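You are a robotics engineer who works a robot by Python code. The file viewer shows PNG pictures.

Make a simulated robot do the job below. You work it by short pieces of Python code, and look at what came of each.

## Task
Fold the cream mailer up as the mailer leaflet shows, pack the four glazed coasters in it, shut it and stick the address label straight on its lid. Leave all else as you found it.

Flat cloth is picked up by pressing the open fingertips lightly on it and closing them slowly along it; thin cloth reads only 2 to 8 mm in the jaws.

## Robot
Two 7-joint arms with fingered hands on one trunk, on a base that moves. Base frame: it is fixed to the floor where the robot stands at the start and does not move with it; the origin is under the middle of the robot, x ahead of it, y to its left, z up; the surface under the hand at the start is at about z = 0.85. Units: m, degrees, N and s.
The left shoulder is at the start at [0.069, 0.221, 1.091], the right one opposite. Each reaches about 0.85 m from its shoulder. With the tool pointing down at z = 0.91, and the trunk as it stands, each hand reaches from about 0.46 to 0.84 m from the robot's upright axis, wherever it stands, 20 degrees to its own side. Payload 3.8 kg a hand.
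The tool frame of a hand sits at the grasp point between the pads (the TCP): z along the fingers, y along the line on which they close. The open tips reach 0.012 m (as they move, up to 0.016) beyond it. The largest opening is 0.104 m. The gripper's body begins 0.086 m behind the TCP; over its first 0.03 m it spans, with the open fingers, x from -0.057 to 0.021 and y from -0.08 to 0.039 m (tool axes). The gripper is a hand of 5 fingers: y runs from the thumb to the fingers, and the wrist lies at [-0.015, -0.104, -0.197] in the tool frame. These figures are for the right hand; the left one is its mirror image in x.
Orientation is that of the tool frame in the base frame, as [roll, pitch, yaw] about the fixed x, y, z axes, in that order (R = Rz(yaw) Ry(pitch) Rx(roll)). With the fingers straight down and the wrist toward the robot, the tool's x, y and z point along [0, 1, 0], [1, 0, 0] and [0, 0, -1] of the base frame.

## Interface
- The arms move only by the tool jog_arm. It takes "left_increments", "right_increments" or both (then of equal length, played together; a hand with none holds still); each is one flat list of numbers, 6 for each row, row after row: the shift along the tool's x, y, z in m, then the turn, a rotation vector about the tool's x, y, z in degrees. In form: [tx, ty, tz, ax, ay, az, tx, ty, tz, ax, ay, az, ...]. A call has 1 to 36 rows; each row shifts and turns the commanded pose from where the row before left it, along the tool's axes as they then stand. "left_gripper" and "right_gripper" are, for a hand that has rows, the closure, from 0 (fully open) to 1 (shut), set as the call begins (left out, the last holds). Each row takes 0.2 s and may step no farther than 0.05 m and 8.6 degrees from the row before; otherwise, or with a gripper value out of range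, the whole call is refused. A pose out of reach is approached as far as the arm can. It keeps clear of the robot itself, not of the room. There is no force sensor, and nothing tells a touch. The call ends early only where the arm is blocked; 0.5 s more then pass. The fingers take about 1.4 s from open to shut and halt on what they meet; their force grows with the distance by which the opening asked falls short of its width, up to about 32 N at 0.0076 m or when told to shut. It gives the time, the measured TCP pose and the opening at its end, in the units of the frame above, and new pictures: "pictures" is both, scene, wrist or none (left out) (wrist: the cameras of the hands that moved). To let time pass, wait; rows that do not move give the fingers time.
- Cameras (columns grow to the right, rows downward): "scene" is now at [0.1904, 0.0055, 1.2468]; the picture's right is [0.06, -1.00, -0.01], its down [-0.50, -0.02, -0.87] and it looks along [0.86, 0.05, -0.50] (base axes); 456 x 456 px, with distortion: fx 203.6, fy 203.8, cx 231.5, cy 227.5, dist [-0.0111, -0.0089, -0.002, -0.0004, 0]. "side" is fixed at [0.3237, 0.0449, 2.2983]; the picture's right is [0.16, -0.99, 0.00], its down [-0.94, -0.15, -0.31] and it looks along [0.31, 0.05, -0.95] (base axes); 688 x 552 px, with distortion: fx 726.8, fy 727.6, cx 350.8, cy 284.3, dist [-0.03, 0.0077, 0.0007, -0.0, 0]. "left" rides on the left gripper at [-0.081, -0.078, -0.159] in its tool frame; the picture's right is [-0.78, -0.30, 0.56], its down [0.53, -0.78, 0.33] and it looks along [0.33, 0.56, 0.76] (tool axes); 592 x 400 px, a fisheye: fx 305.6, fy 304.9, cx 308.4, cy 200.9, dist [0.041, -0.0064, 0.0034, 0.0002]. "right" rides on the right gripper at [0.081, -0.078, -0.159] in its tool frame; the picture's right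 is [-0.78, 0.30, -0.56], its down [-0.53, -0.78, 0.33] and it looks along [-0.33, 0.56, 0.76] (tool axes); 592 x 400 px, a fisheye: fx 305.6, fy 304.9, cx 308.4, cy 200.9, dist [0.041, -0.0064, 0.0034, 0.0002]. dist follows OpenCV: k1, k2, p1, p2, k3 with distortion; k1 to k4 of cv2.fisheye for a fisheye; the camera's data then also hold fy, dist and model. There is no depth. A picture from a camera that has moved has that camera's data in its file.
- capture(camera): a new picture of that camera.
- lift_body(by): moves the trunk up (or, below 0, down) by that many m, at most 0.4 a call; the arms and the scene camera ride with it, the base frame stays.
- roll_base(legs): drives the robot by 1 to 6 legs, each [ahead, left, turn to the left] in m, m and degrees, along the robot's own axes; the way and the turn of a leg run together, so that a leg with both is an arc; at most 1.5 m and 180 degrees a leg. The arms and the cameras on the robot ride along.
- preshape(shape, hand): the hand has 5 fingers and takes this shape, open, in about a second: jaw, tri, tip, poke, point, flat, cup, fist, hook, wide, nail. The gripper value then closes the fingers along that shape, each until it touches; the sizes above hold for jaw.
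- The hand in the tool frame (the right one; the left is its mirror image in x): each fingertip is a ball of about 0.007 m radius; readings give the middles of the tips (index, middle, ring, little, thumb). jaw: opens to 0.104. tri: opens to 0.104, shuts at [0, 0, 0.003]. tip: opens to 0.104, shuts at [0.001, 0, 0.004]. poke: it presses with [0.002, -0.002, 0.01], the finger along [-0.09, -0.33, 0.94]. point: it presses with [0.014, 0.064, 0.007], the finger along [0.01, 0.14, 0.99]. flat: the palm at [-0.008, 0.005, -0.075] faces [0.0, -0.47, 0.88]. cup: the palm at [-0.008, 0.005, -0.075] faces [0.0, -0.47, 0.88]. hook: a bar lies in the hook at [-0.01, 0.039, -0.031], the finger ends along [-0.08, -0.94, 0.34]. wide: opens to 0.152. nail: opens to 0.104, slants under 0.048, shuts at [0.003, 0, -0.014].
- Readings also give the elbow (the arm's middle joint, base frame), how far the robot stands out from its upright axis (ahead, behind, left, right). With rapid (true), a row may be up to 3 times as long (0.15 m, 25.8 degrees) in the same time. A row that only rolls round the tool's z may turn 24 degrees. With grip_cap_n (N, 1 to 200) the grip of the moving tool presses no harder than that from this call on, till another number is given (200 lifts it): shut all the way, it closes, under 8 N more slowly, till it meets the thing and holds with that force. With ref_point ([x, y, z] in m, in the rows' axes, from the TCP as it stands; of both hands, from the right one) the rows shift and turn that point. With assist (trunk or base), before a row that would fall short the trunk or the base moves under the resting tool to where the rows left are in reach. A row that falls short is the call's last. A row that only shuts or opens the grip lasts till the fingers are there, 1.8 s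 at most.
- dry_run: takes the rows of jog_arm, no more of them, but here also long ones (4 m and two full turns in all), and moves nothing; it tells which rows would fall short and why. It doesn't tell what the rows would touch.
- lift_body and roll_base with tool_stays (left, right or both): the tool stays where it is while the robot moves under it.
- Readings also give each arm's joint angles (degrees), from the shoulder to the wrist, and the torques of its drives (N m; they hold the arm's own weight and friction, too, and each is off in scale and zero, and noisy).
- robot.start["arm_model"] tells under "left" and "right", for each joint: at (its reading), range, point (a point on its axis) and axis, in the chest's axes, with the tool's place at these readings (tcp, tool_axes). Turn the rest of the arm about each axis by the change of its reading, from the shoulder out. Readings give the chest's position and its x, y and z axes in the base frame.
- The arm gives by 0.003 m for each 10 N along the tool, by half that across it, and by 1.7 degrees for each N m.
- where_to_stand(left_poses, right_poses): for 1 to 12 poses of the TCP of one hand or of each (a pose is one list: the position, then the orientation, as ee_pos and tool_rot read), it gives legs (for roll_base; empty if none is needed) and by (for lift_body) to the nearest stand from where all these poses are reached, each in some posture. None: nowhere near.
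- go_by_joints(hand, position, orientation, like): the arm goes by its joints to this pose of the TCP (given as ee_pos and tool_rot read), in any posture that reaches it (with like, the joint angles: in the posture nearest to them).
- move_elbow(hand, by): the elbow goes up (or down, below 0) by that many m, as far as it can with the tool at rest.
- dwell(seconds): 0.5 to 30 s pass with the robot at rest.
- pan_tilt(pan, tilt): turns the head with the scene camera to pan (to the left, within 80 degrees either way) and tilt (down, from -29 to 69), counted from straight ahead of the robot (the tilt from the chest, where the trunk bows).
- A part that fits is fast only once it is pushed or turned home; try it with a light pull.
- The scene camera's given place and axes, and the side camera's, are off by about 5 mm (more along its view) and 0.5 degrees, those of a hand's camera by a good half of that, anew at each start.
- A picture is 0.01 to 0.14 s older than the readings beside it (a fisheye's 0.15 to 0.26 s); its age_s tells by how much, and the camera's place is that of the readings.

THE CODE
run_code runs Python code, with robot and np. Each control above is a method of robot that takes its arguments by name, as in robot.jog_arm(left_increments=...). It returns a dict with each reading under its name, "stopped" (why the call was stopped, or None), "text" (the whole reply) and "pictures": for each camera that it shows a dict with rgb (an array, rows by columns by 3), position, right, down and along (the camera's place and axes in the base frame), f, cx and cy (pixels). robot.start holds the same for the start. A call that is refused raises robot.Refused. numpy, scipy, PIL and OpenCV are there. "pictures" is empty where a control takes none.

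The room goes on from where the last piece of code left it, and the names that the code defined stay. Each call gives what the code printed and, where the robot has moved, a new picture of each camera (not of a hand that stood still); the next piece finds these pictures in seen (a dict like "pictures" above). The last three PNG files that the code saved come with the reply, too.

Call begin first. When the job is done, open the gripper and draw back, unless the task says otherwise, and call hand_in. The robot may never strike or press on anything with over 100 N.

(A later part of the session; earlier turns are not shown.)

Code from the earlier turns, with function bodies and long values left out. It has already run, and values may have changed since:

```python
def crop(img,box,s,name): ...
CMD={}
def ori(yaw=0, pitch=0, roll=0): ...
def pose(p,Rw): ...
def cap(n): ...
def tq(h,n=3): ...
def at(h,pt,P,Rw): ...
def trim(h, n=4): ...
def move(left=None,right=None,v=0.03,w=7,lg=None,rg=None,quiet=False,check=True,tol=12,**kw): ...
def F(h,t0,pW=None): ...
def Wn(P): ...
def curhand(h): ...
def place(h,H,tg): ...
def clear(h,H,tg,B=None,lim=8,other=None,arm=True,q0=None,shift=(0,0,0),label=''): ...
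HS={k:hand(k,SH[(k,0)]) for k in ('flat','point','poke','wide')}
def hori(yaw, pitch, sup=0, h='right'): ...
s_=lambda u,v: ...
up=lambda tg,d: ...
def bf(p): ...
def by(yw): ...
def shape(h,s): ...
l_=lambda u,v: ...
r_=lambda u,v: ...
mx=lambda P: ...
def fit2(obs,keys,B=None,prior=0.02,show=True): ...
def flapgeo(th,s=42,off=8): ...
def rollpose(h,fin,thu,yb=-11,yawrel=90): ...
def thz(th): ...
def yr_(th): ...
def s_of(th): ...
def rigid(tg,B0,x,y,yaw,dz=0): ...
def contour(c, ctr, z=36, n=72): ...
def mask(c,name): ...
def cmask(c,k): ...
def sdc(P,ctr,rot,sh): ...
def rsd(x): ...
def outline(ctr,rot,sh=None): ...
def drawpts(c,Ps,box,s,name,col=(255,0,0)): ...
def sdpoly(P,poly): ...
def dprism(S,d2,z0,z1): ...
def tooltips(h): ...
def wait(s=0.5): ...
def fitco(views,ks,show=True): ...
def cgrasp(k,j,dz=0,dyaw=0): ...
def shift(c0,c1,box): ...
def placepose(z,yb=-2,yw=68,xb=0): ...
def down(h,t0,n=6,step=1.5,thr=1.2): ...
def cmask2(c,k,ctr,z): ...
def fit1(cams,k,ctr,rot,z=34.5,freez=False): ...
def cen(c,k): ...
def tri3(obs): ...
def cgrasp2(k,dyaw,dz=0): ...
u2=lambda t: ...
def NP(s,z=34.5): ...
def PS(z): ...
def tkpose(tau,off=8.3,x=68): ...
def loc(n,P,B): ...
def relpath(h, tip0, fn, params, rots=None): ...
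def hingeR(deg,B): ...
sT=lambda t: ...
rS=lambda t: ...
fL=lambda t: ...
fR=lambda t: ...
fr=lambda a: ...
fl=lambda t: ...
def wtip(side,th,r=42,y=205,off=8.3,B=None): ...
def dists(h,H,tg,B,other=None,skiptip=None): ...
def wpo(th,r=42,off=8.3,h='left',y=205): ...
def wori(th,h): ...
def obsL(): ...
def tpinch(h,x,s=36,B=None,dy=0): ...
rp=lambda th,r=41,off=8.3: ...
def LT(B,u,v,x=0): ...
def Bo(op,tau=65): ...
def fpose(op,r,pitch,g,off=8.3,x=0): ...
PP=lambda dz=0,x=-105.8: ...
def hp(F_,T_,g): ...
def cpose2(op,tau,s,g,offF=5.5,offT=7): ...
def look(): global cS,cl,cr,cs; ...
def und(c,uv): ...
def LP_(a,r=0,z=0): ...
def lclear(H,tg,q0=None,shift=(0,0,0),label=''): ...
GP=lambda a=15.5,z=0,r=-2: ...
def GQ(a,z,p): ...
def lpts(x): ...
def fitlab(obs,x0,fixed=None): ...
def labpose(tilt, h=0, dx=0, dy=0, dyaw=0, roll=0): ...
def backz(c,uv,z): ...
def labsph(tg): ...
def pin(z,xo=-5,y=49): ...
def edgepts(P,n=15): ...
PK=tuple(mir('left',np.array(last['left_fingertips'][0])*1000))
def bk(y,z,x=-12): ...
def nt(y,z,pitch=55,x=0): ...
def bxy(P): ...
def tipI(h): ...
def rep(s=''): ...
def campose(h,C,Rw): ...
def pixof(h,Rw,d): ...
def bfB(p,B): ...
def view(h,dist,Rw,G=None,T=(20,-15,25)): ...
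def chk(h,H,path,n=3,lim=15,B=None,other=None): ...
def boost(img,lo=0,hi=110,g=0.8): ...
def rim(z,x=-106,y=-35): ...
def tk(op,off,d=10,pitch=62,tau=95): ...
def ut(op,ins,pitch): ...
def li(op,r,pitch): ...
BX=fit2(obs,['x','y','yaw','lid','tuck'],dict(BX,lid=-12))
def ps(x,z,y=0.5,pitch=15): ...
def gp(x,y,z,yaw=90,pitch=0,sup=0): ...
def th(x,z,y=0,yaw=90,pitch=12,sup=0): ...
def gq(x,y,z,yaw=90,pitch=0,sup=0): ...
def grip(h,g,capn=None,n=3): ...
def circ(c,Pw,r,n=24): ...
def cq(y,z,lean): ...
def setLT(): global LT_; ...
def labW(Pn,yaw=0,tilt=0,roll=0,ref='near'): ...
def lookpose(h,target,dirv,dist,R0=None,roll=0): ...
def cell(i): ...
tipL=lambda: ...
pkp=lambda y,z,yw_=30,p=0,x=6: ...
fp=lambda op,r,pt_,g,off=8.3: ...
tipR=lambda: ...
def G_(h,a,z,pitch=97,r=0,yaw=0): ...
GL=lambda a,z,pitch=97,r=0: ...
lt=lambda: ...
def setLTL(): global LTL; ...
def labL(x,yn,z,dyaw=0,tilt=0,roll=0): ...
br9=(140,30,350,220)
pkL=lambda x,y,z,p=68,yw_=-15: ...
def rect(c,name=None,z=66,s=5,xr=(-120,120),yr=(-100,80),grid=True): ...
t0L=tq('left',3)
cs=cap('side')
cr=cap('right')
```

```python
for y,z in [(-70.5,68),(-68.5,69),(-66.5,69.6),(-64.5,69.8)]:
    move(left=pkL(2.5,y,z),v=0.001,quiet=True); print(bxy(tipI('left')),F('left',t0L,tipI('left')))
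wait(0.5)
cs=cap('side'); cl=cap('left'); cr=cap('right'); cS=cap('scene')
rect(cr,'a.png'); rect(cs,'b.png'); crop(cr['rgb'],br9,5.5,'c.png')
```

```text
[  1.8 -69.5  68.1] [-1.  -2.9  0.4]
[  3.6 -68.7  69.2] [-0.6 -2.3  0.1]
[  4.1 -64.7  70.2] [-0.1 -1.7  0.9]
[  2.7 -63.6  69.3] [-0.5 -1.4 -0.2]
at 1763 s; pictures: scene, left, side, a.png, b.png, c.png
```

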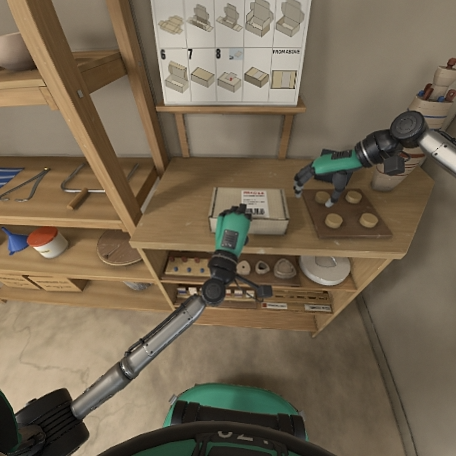

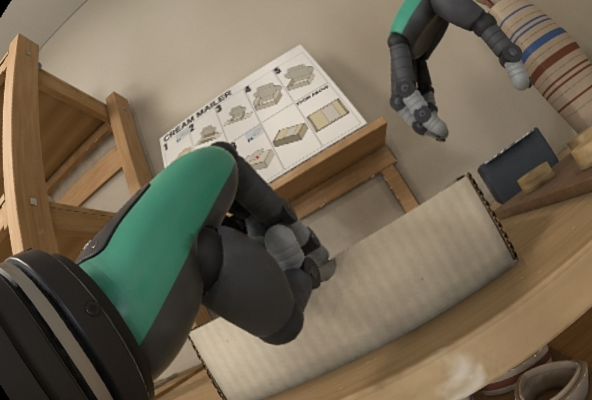

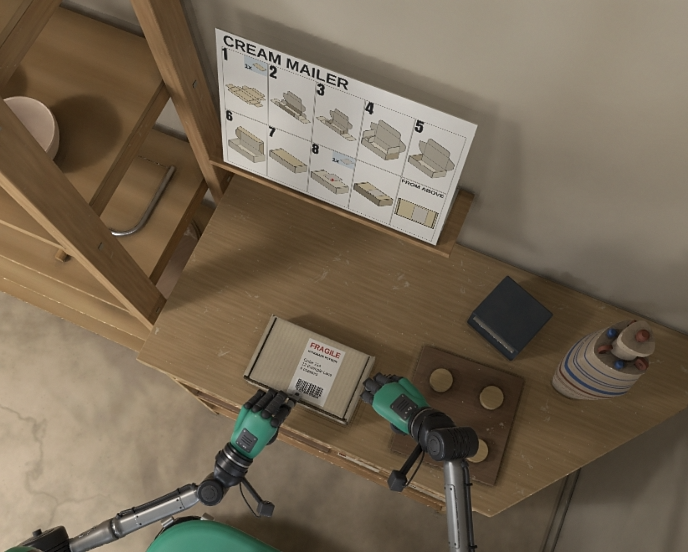

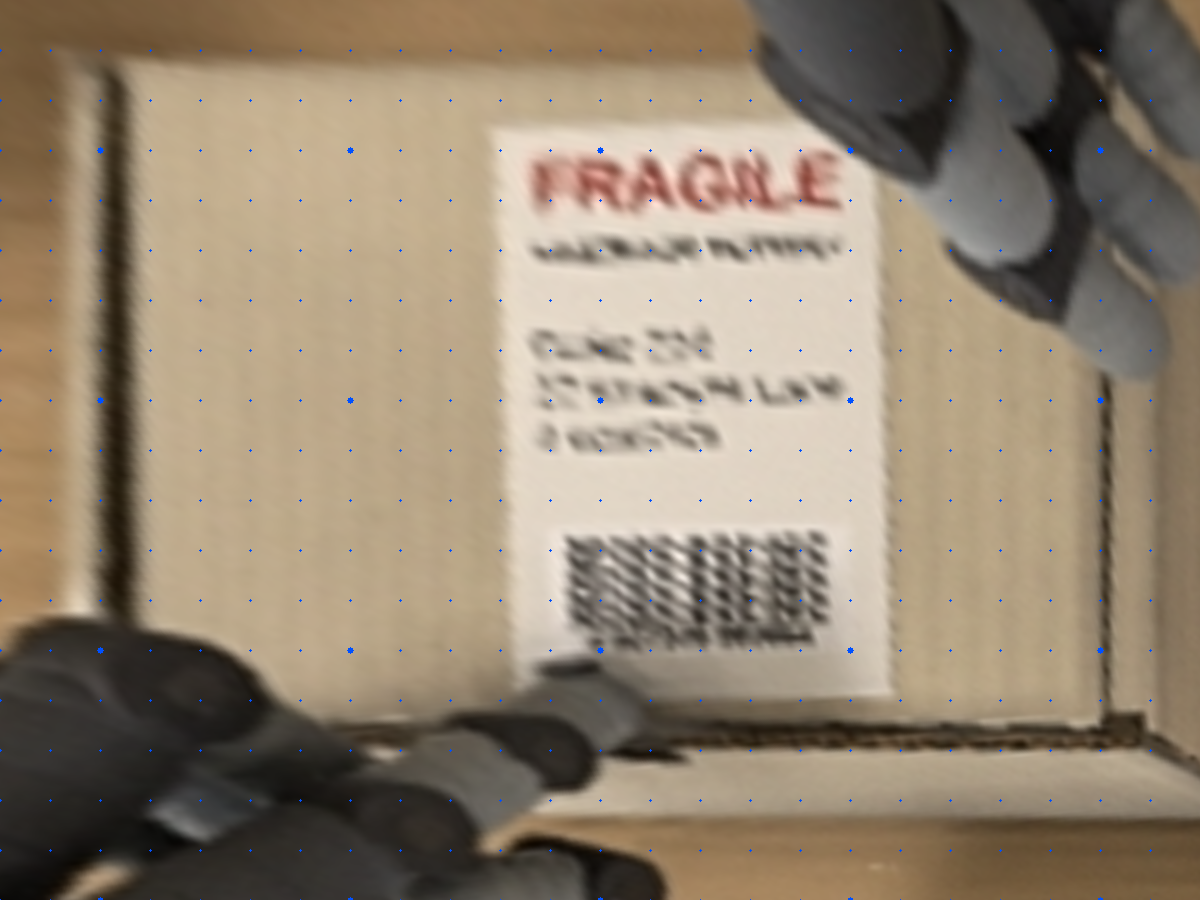

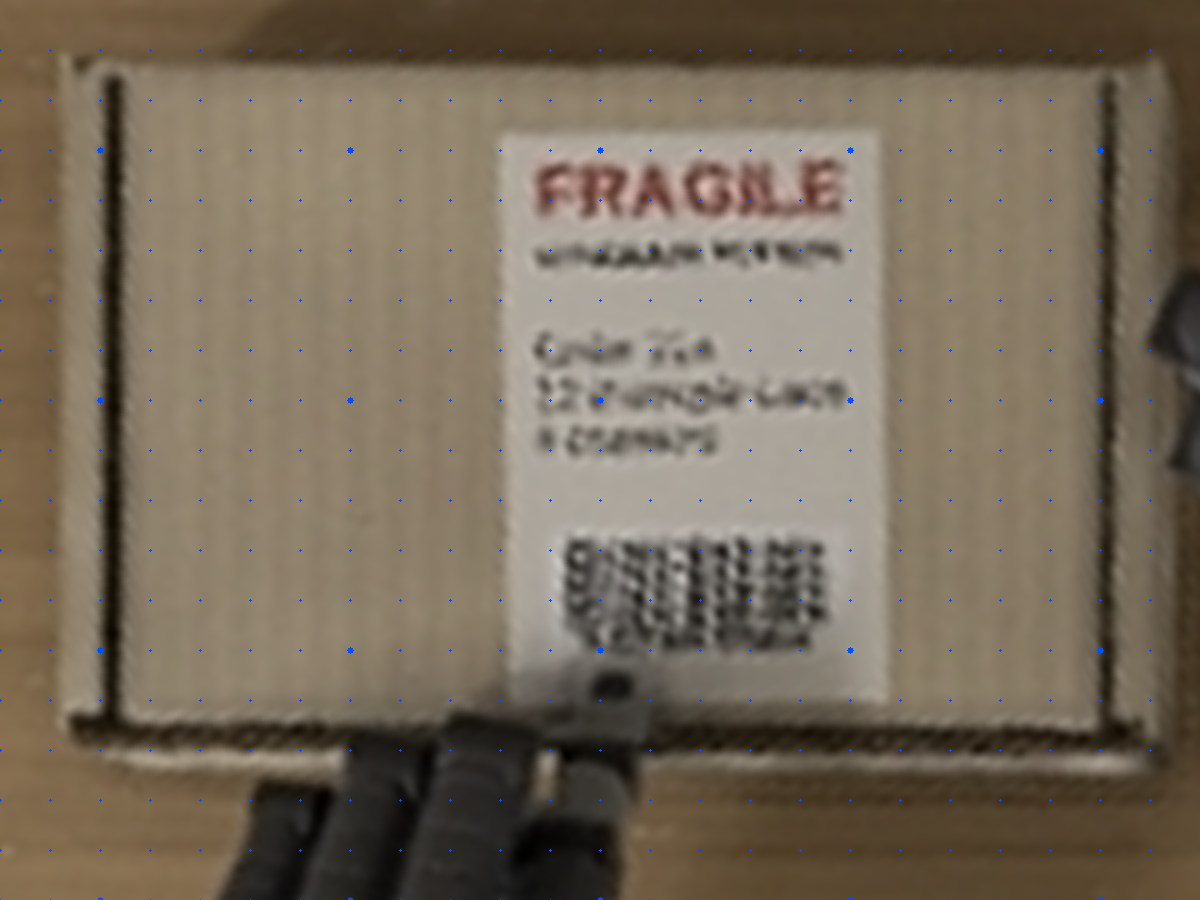

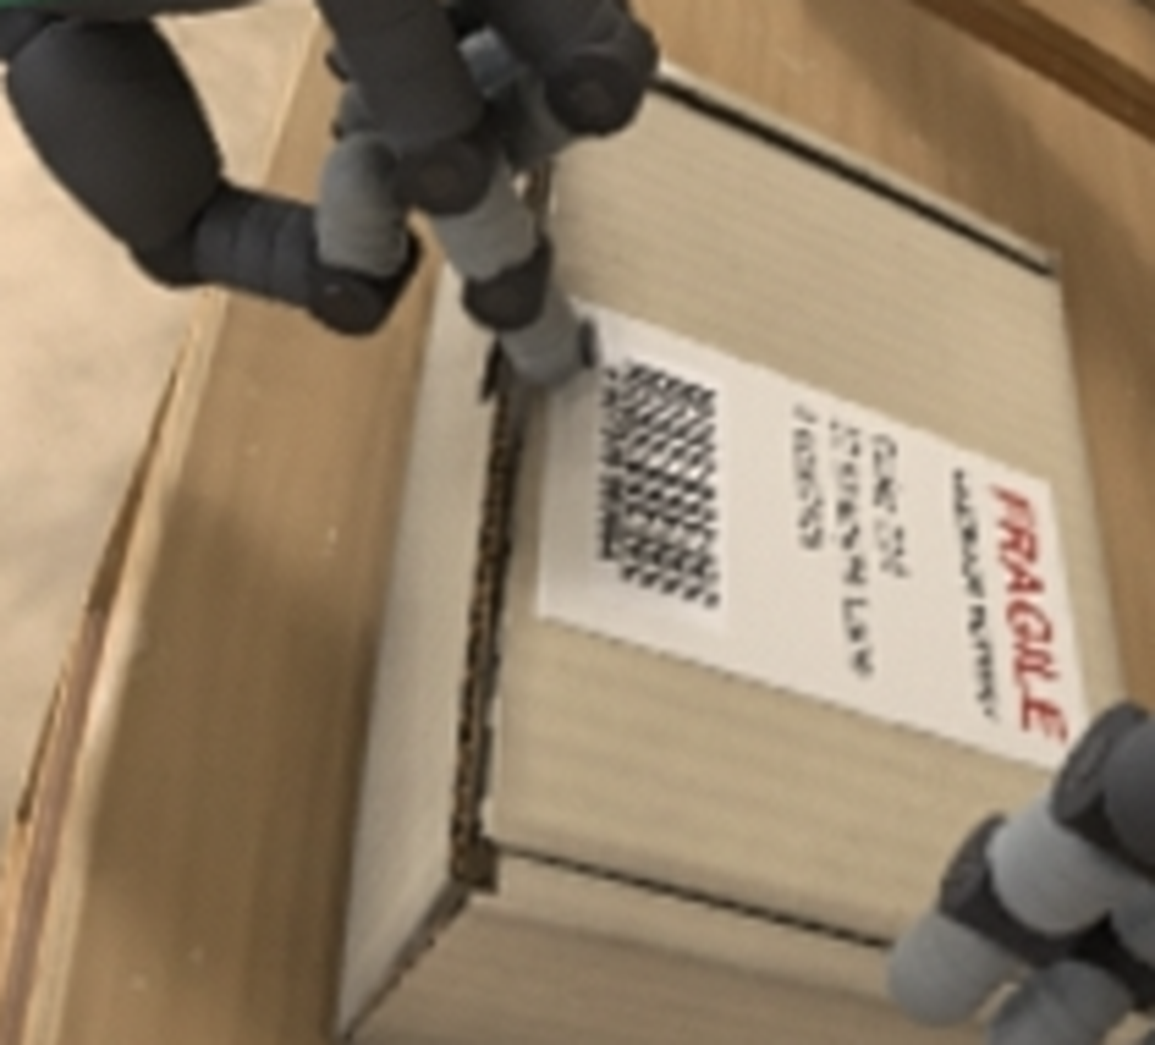

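```python
for y,z in [(-62.5,69.8),(-60.5,69.8)]:
    move(left=pkL(2.5,y,z),v=0.001,quiet=True); print(bxy(tipI('left')),F('left',t0L,tipI('left')))
wait(0.5)
cs=cap('side'); cl=cap('left'); cr=cap('right'); cS=cap('scene')
rect(cr,'a.png'); rect(cs,'b.png'); crop(cr['rgb'],br9,5.5,'c.png')
```

```text
[  3.8 -60.6  69.3] [-1.1 -3.2  0.6]
[  1.3 -57.   70.5] [-0.6 -1.9 -0.4]
at 1765 s; pictures: scene, left, side, a.png, b.png, c.png
```

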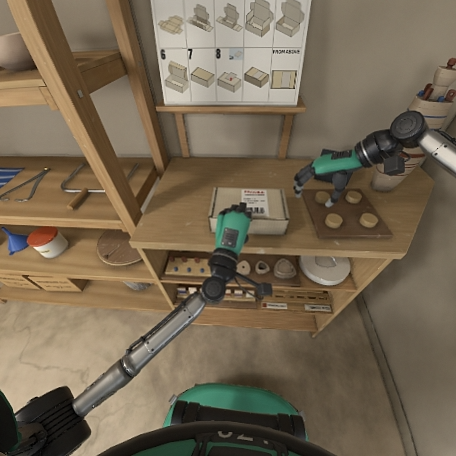

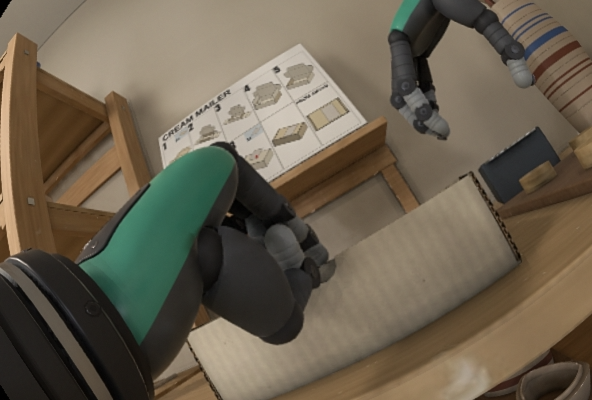

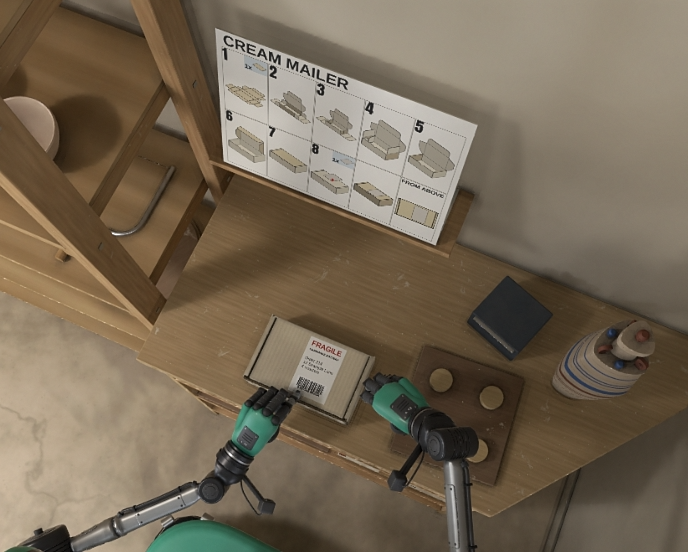

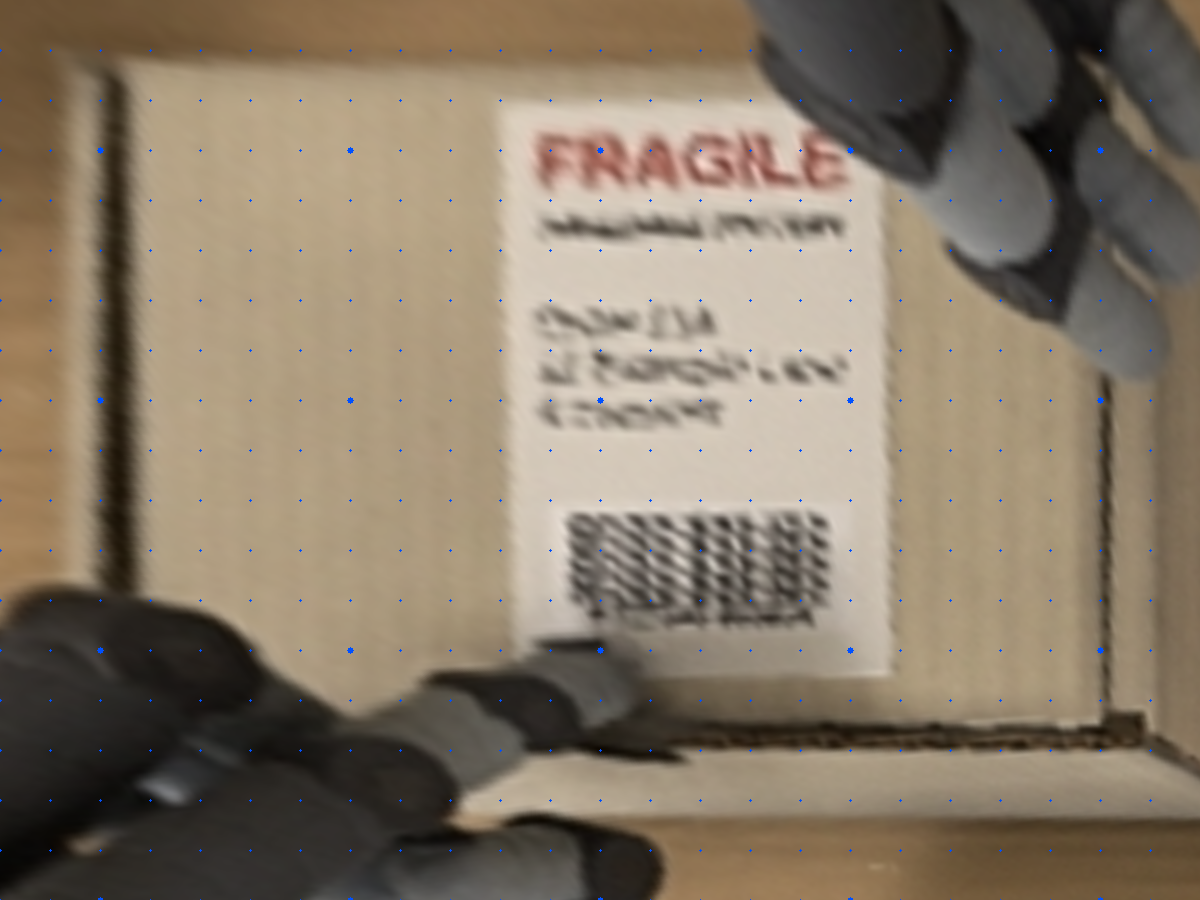

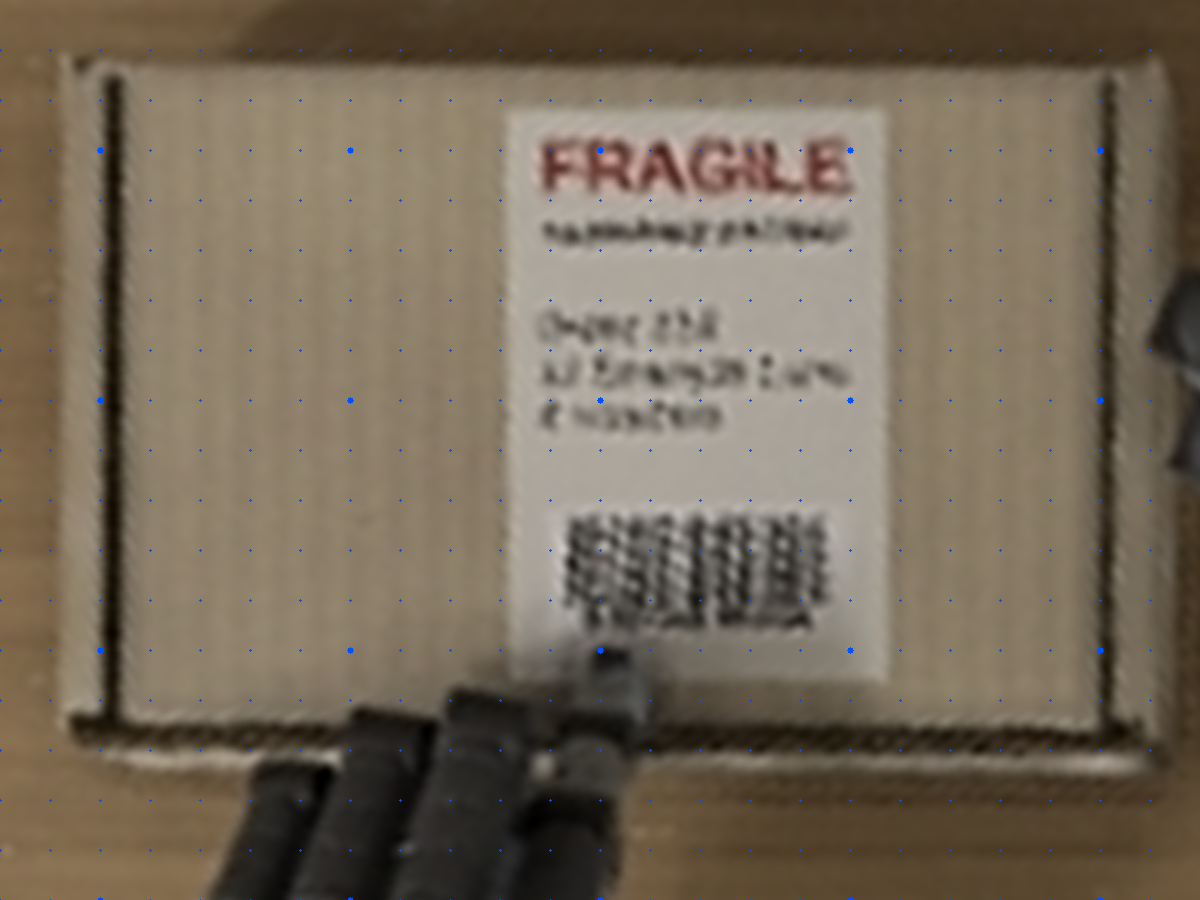

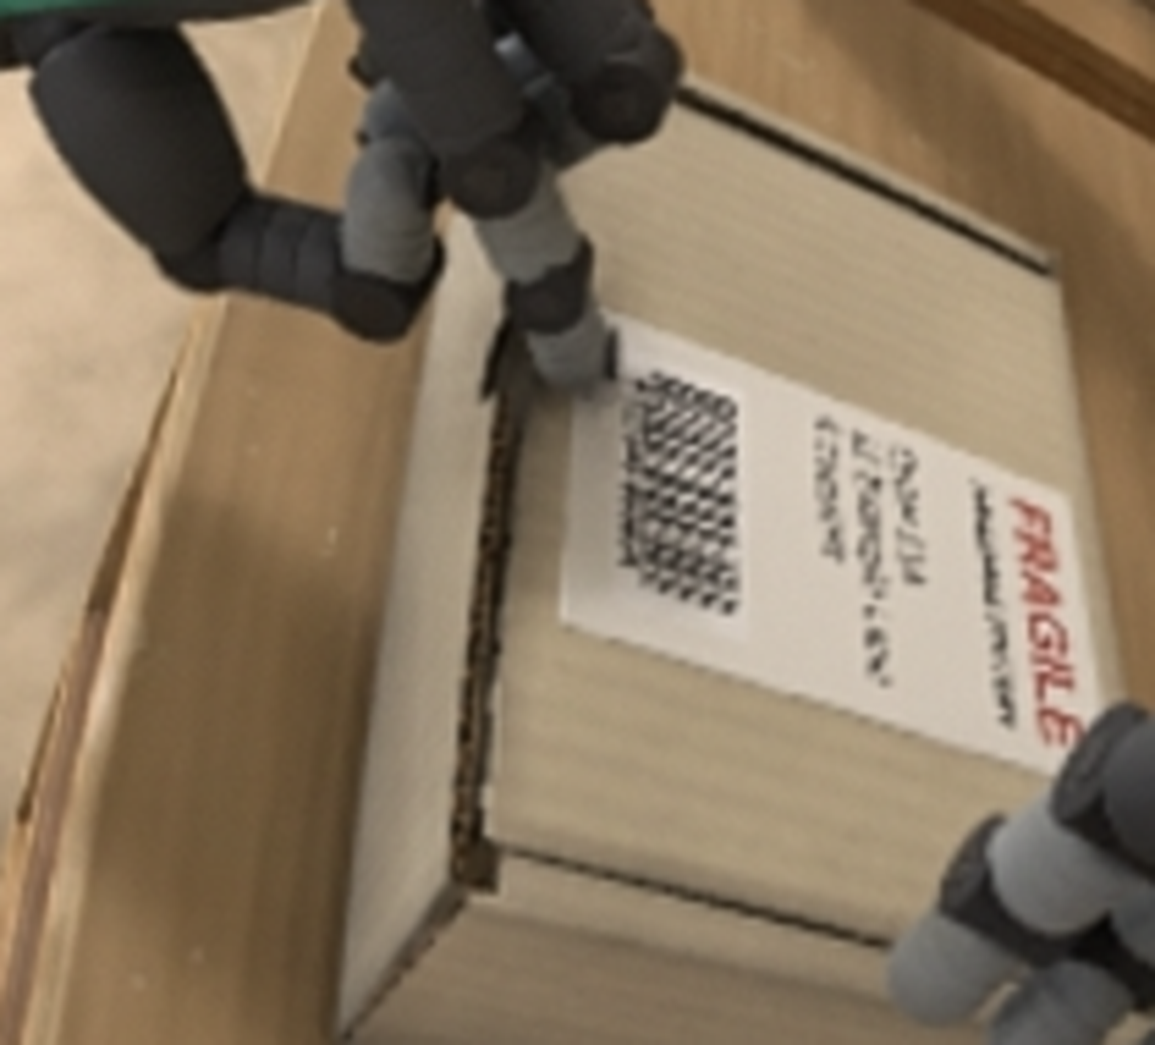

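```python
move(left=[pkL(2.5,-61.3,72),pkL(2.5,-66,82)],v=0.001)
lO=pose((-60,-130,150),ori(-40,45))
OR2=place('right',curhand('right'),CMD['right'])
chk('left',HS['poke'],[pkL(-20,-90,120),lO],n=2,lim=25,other=OR2)
move(left=[pkL(-20,-90,120),lO],v=0.03,w=6)
cs=cap('side'); rect(cs,'b.png')
shape('right','poke')
prs=lambda x,y,z,yw_=45,p=18: at('right',PK,bf((x,y,z)),hori(by(yw_),p,0))
OL=place('left',curhand('left'),CMD['left'])
path=[up(CMD['right'],(0,0,30)),prs(20,1,120),prs(20,1,80)]
chk('right',HS['poke'],path,n=2,lim=25,other=OL)
for x,y in [(-3,-38),(43,-38),(43,40),(-3,40)]: clear('right',HS['poke'],prs(x,y,72),BX,lim=20,other=OL)
```

```text
left at [ 82.5 -72.5  85.1] dev [-0.5  1.6  1.3] [-0.  -0.2  0.1] w 0.0 q [8.7, 15.8, -39.2, 109.7, 91.8, 30.1, -85.2]
 l [72, -86, 103] q[6, 18, -38, 116, 97, 30, -91] 
 l [62, -99, 122] q[5, 20, -37, 121, 103, 30, -97] 
 l [1, -114, 136] q[14, 55, -36, 134, 143, 29, -99] 
 l [-60, -130, 150] q[18, 83, -29, 133, 159, 7, -85] 
left at [ -61.2 -128.8  150.4] dev [-1.2  1.2  0.4] [-0.2  0.1 -0.1] w 0.0 q [16.9, 83.4, -27.2, 132.9, 164.6, 6.4, -90.3]
 r [250, -30, 125] q[78, 46, -62, 81, 103, -70, -43] 
 r [250, -30, 140] q[80, 46, -62, 80, 103, -71, -42] 
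 r [176, -17, 132] q[77, 43, -63, 88, 91, -56, -23] 
 r [101, -3, 123] q[73, 36, -65, 92, 69, -46, 3] 
 r [101, -3, 103] q[72, 36, -65, 92, 68, -44, 3] 
 r [101, -3, 83] q[70, 36, -66, 91, 67, -42, 2] lid/i 8
 r [80, -43, 75] q[59, 34, -57, 100, 55, -49, 7] front/t 18; lid/i 1; tuck/i 18
 r [126, -41, 75] q[60, 42, -57, 102, 62, -45, 3] front/t 18; lid/i 1; tuck/i 18
 r [122, 37, 75] q[70, 32, -64, 80, 75, -42, -11] back/i 19; lid/i -1
 r [76, 35, 75] q[70, 26, -64, 78, 68, -42, -5] back/i 19; lid/i -1
at 1773 s; pictures: scene, right, left, side, b.png
```

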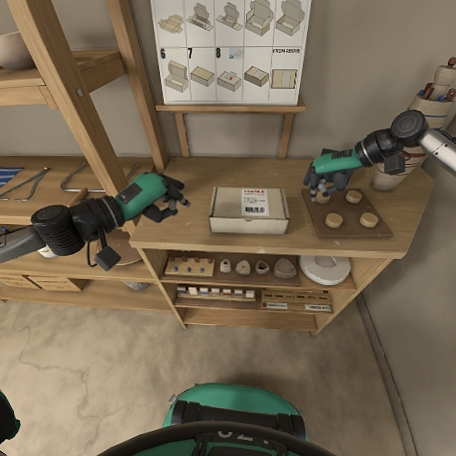

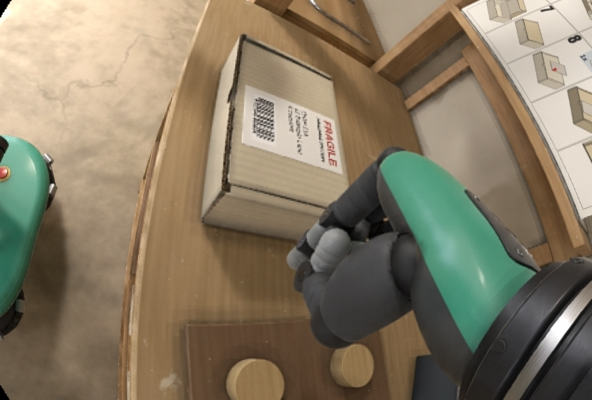

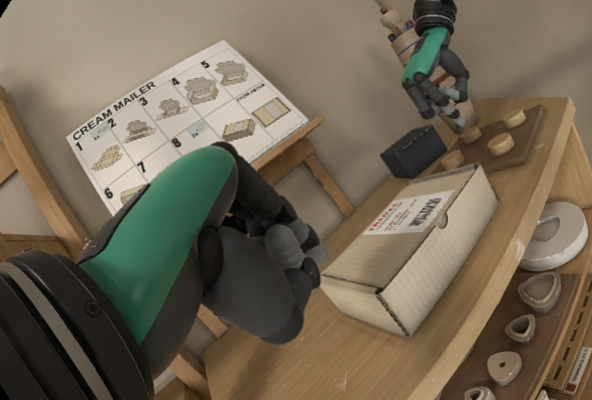

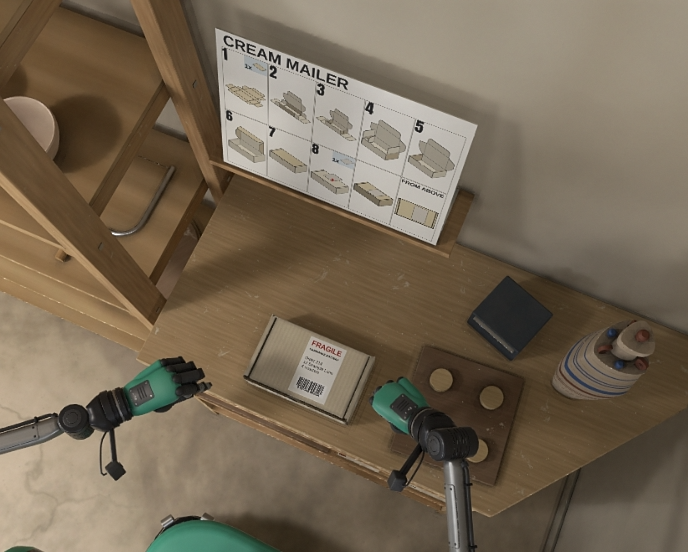

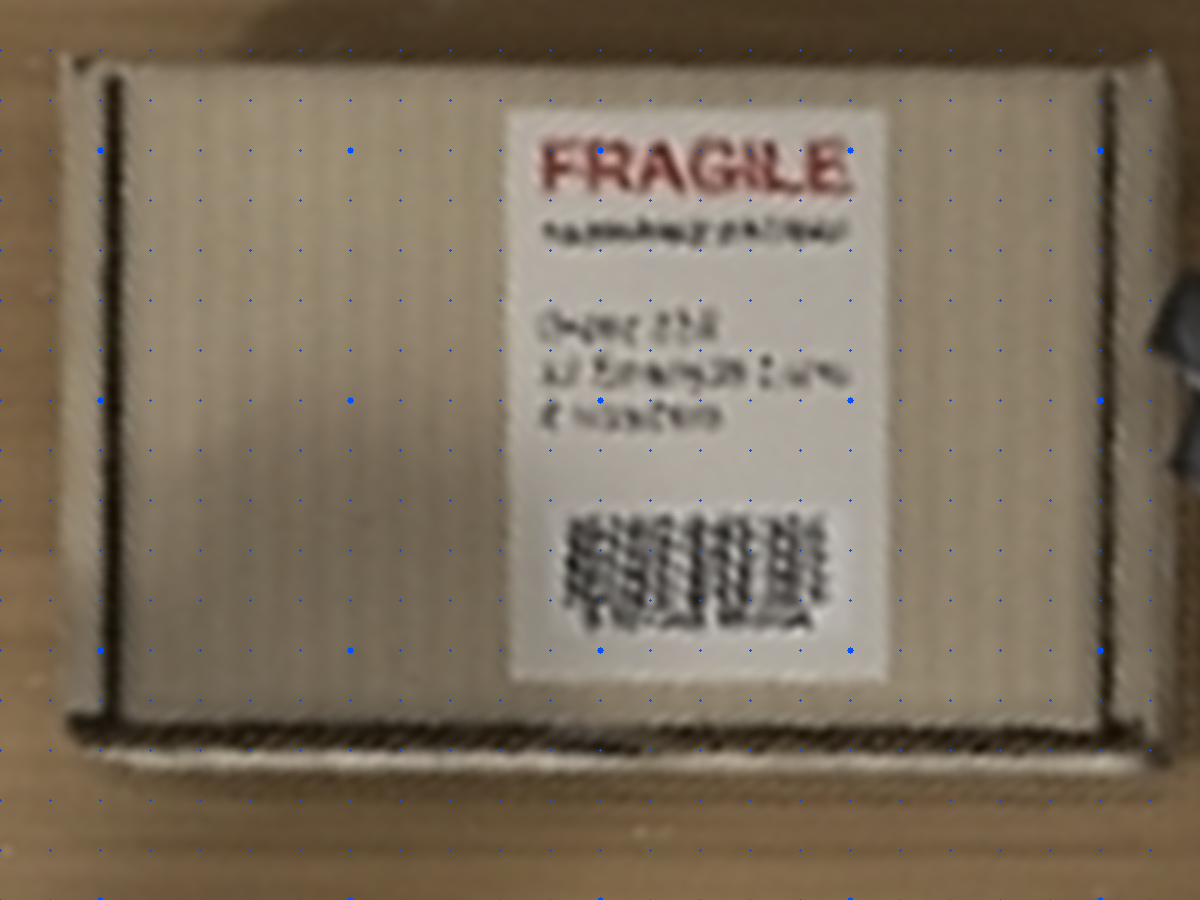

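```python
move(right=path[:2],v=0.03,w=6); trim('right',3); move(right=prs(20,1,79),v=0.008)
t0R=tq('right',3)
def press(Fmax,step=0.8,n=22,hold=1.5):
    log=[]
    for i in range(n):
        move(right=up(CMD['right'],(0,0,-step)),v=0.002,quiet=True); f=F('right',t0R,tipI('right')); log.append((float(bxy(tipI('right'))[2]),float(f[2])))
        if f[2]>Fmax: break
    wait(hold); print(log,'hold',F('right',t0R,tipI('right')),bxy(tipI('right')))
press(5.5)
cs=cap('side'); cl=cap('left'); cr=cap('right')
bl11=(310,130,520,340); crop(cl['rgb'],bl11,5,'a.png'); crop(cr['rgb'],(120,60,460,400),3,'b.png')
```

```text
right at [102.1  -4.2 123.7] dev [ 1.1 -1.   0.5] [-0.1 -0.1 -0.1] w 0.0 q [77.4, 37.9, -69.6, 93.0, 70.9, -43.7, 4.8]
right trim [0.3 0.9 1.4] [-0.1 -0.1  0. ]
right at [100.5  -6.1  82.6] dev [-0.6 -3.   0.4] [-0.1 -0.1  0.1] w 0.0 q [73.8, 37.5, -71.8, 91.4, 68.6, -39.0, 3.9]
[(80.5, 0.8), (80.2, 0.4), (76.1, 0.7), (76.2, -0.6), (75.7, 1.0), (75.5, -0.5), (75.5, 1.6), (75.0, 1.0), (73.8, 1.0), (72.0, 2.0), (71.5, 2.2), (70.7, 2.2), (70.6, 2.9), (71.1, 3.8), (70.7, 4.9), (72.4, 7.1)] hold [-2.4  2.   7.3] [21.9 -5.  71.9]
at 1791 s; pictures: scene, right, side, a.png, b.png
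```

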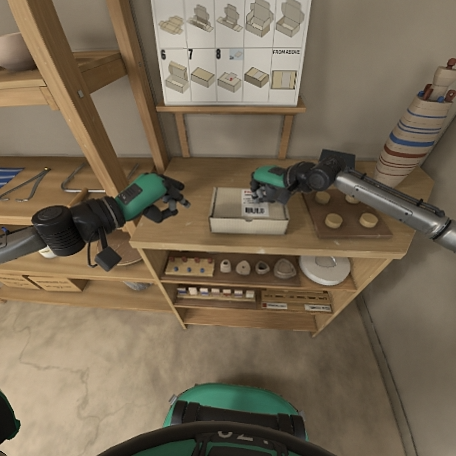

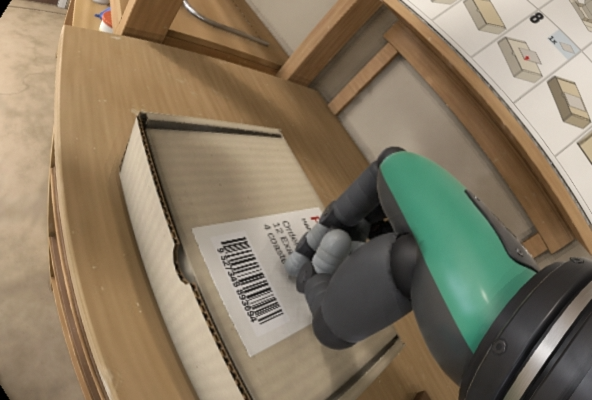

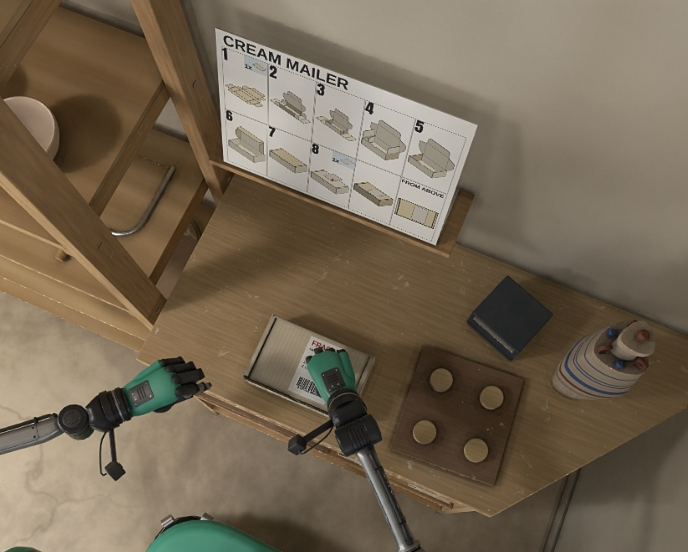

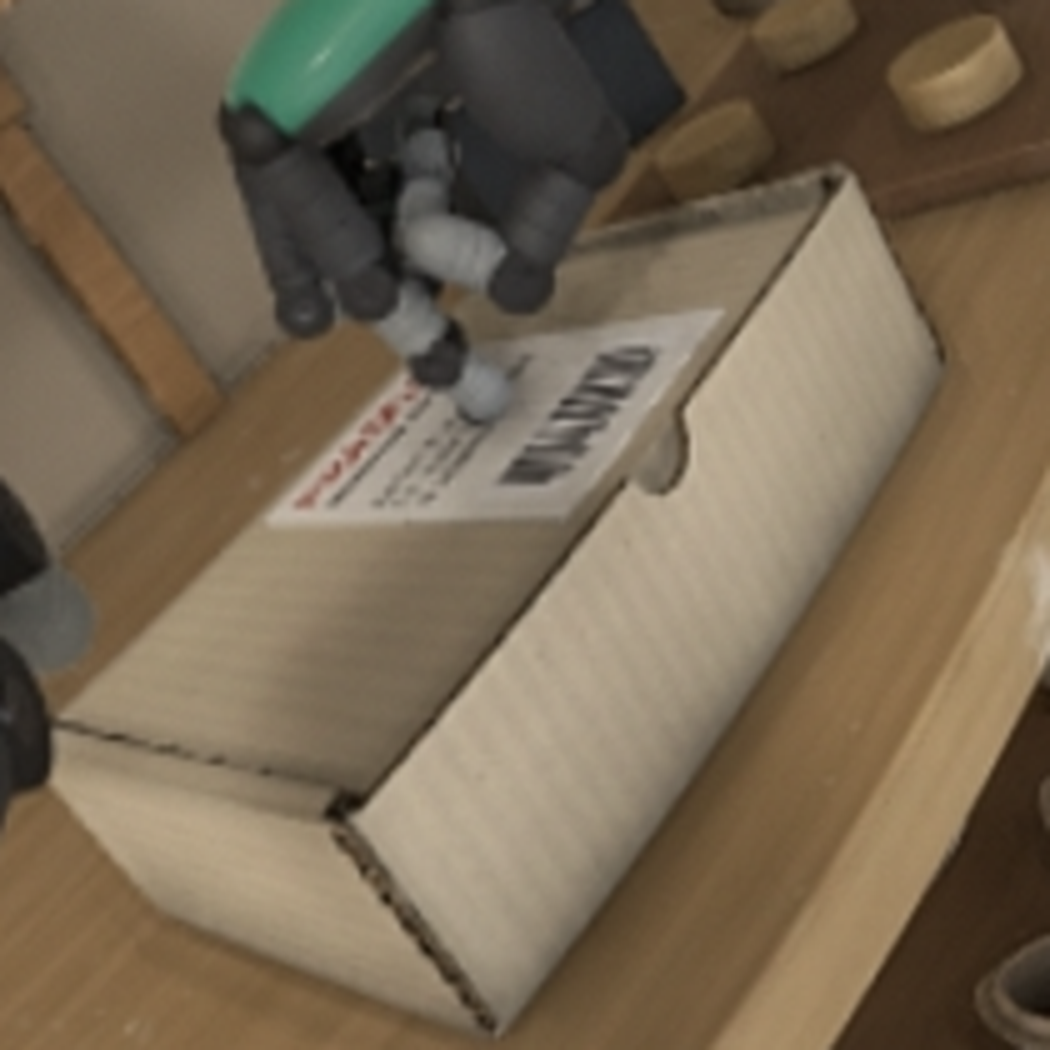

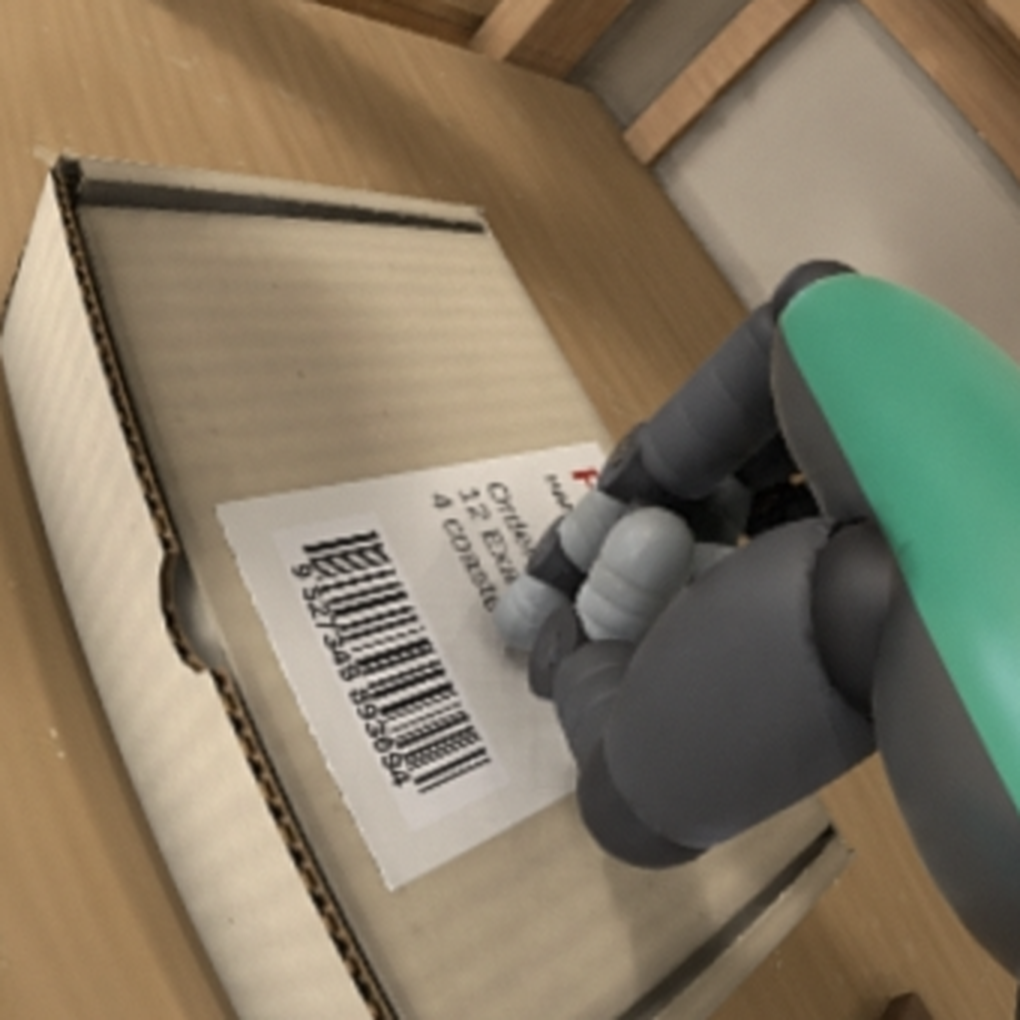

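```python
press(10,n=4,hold=2)
move(right=[up(CMD['right'],(0,0,10)),up(CMD['right'],(0,0,22))],v=0.003)
move(right=prs(150,-20,130),v=0.03); wait(0.5)
cs=cap('side'); cl=cap('left'); cr=cap('right')
crop(cl['rgb'],bl11,5,'a.png'); rect(cs,'b.png'); rect(cr,'c.png',z=65)
```

```text
[(73.2, 8.3), (71.9, 9.8), (71.8, 11.2)] hold [-0.6  3.  10.1] [21.4 -4.5 73. ]
right at [100.4  -3.7  88.5] dev [-0.7 -0.5 -0.5] [ 0.1  0.1 -0.1] w 0.0 q [73.9, 37.3, -71.0, 91.6, 68.6, -39.7, 3.9]
right at [228.  -21.4 130.9] dev [-3.8 -2.8 -2.3] [0.2 0.1 0. ] w 0.0 q [72.7, 56.2, -64.0, 98.4, 89.1, -43.0, -14.0]
at 1798 s; pictures: scene, right, side, a.png, b.png, c.png
```

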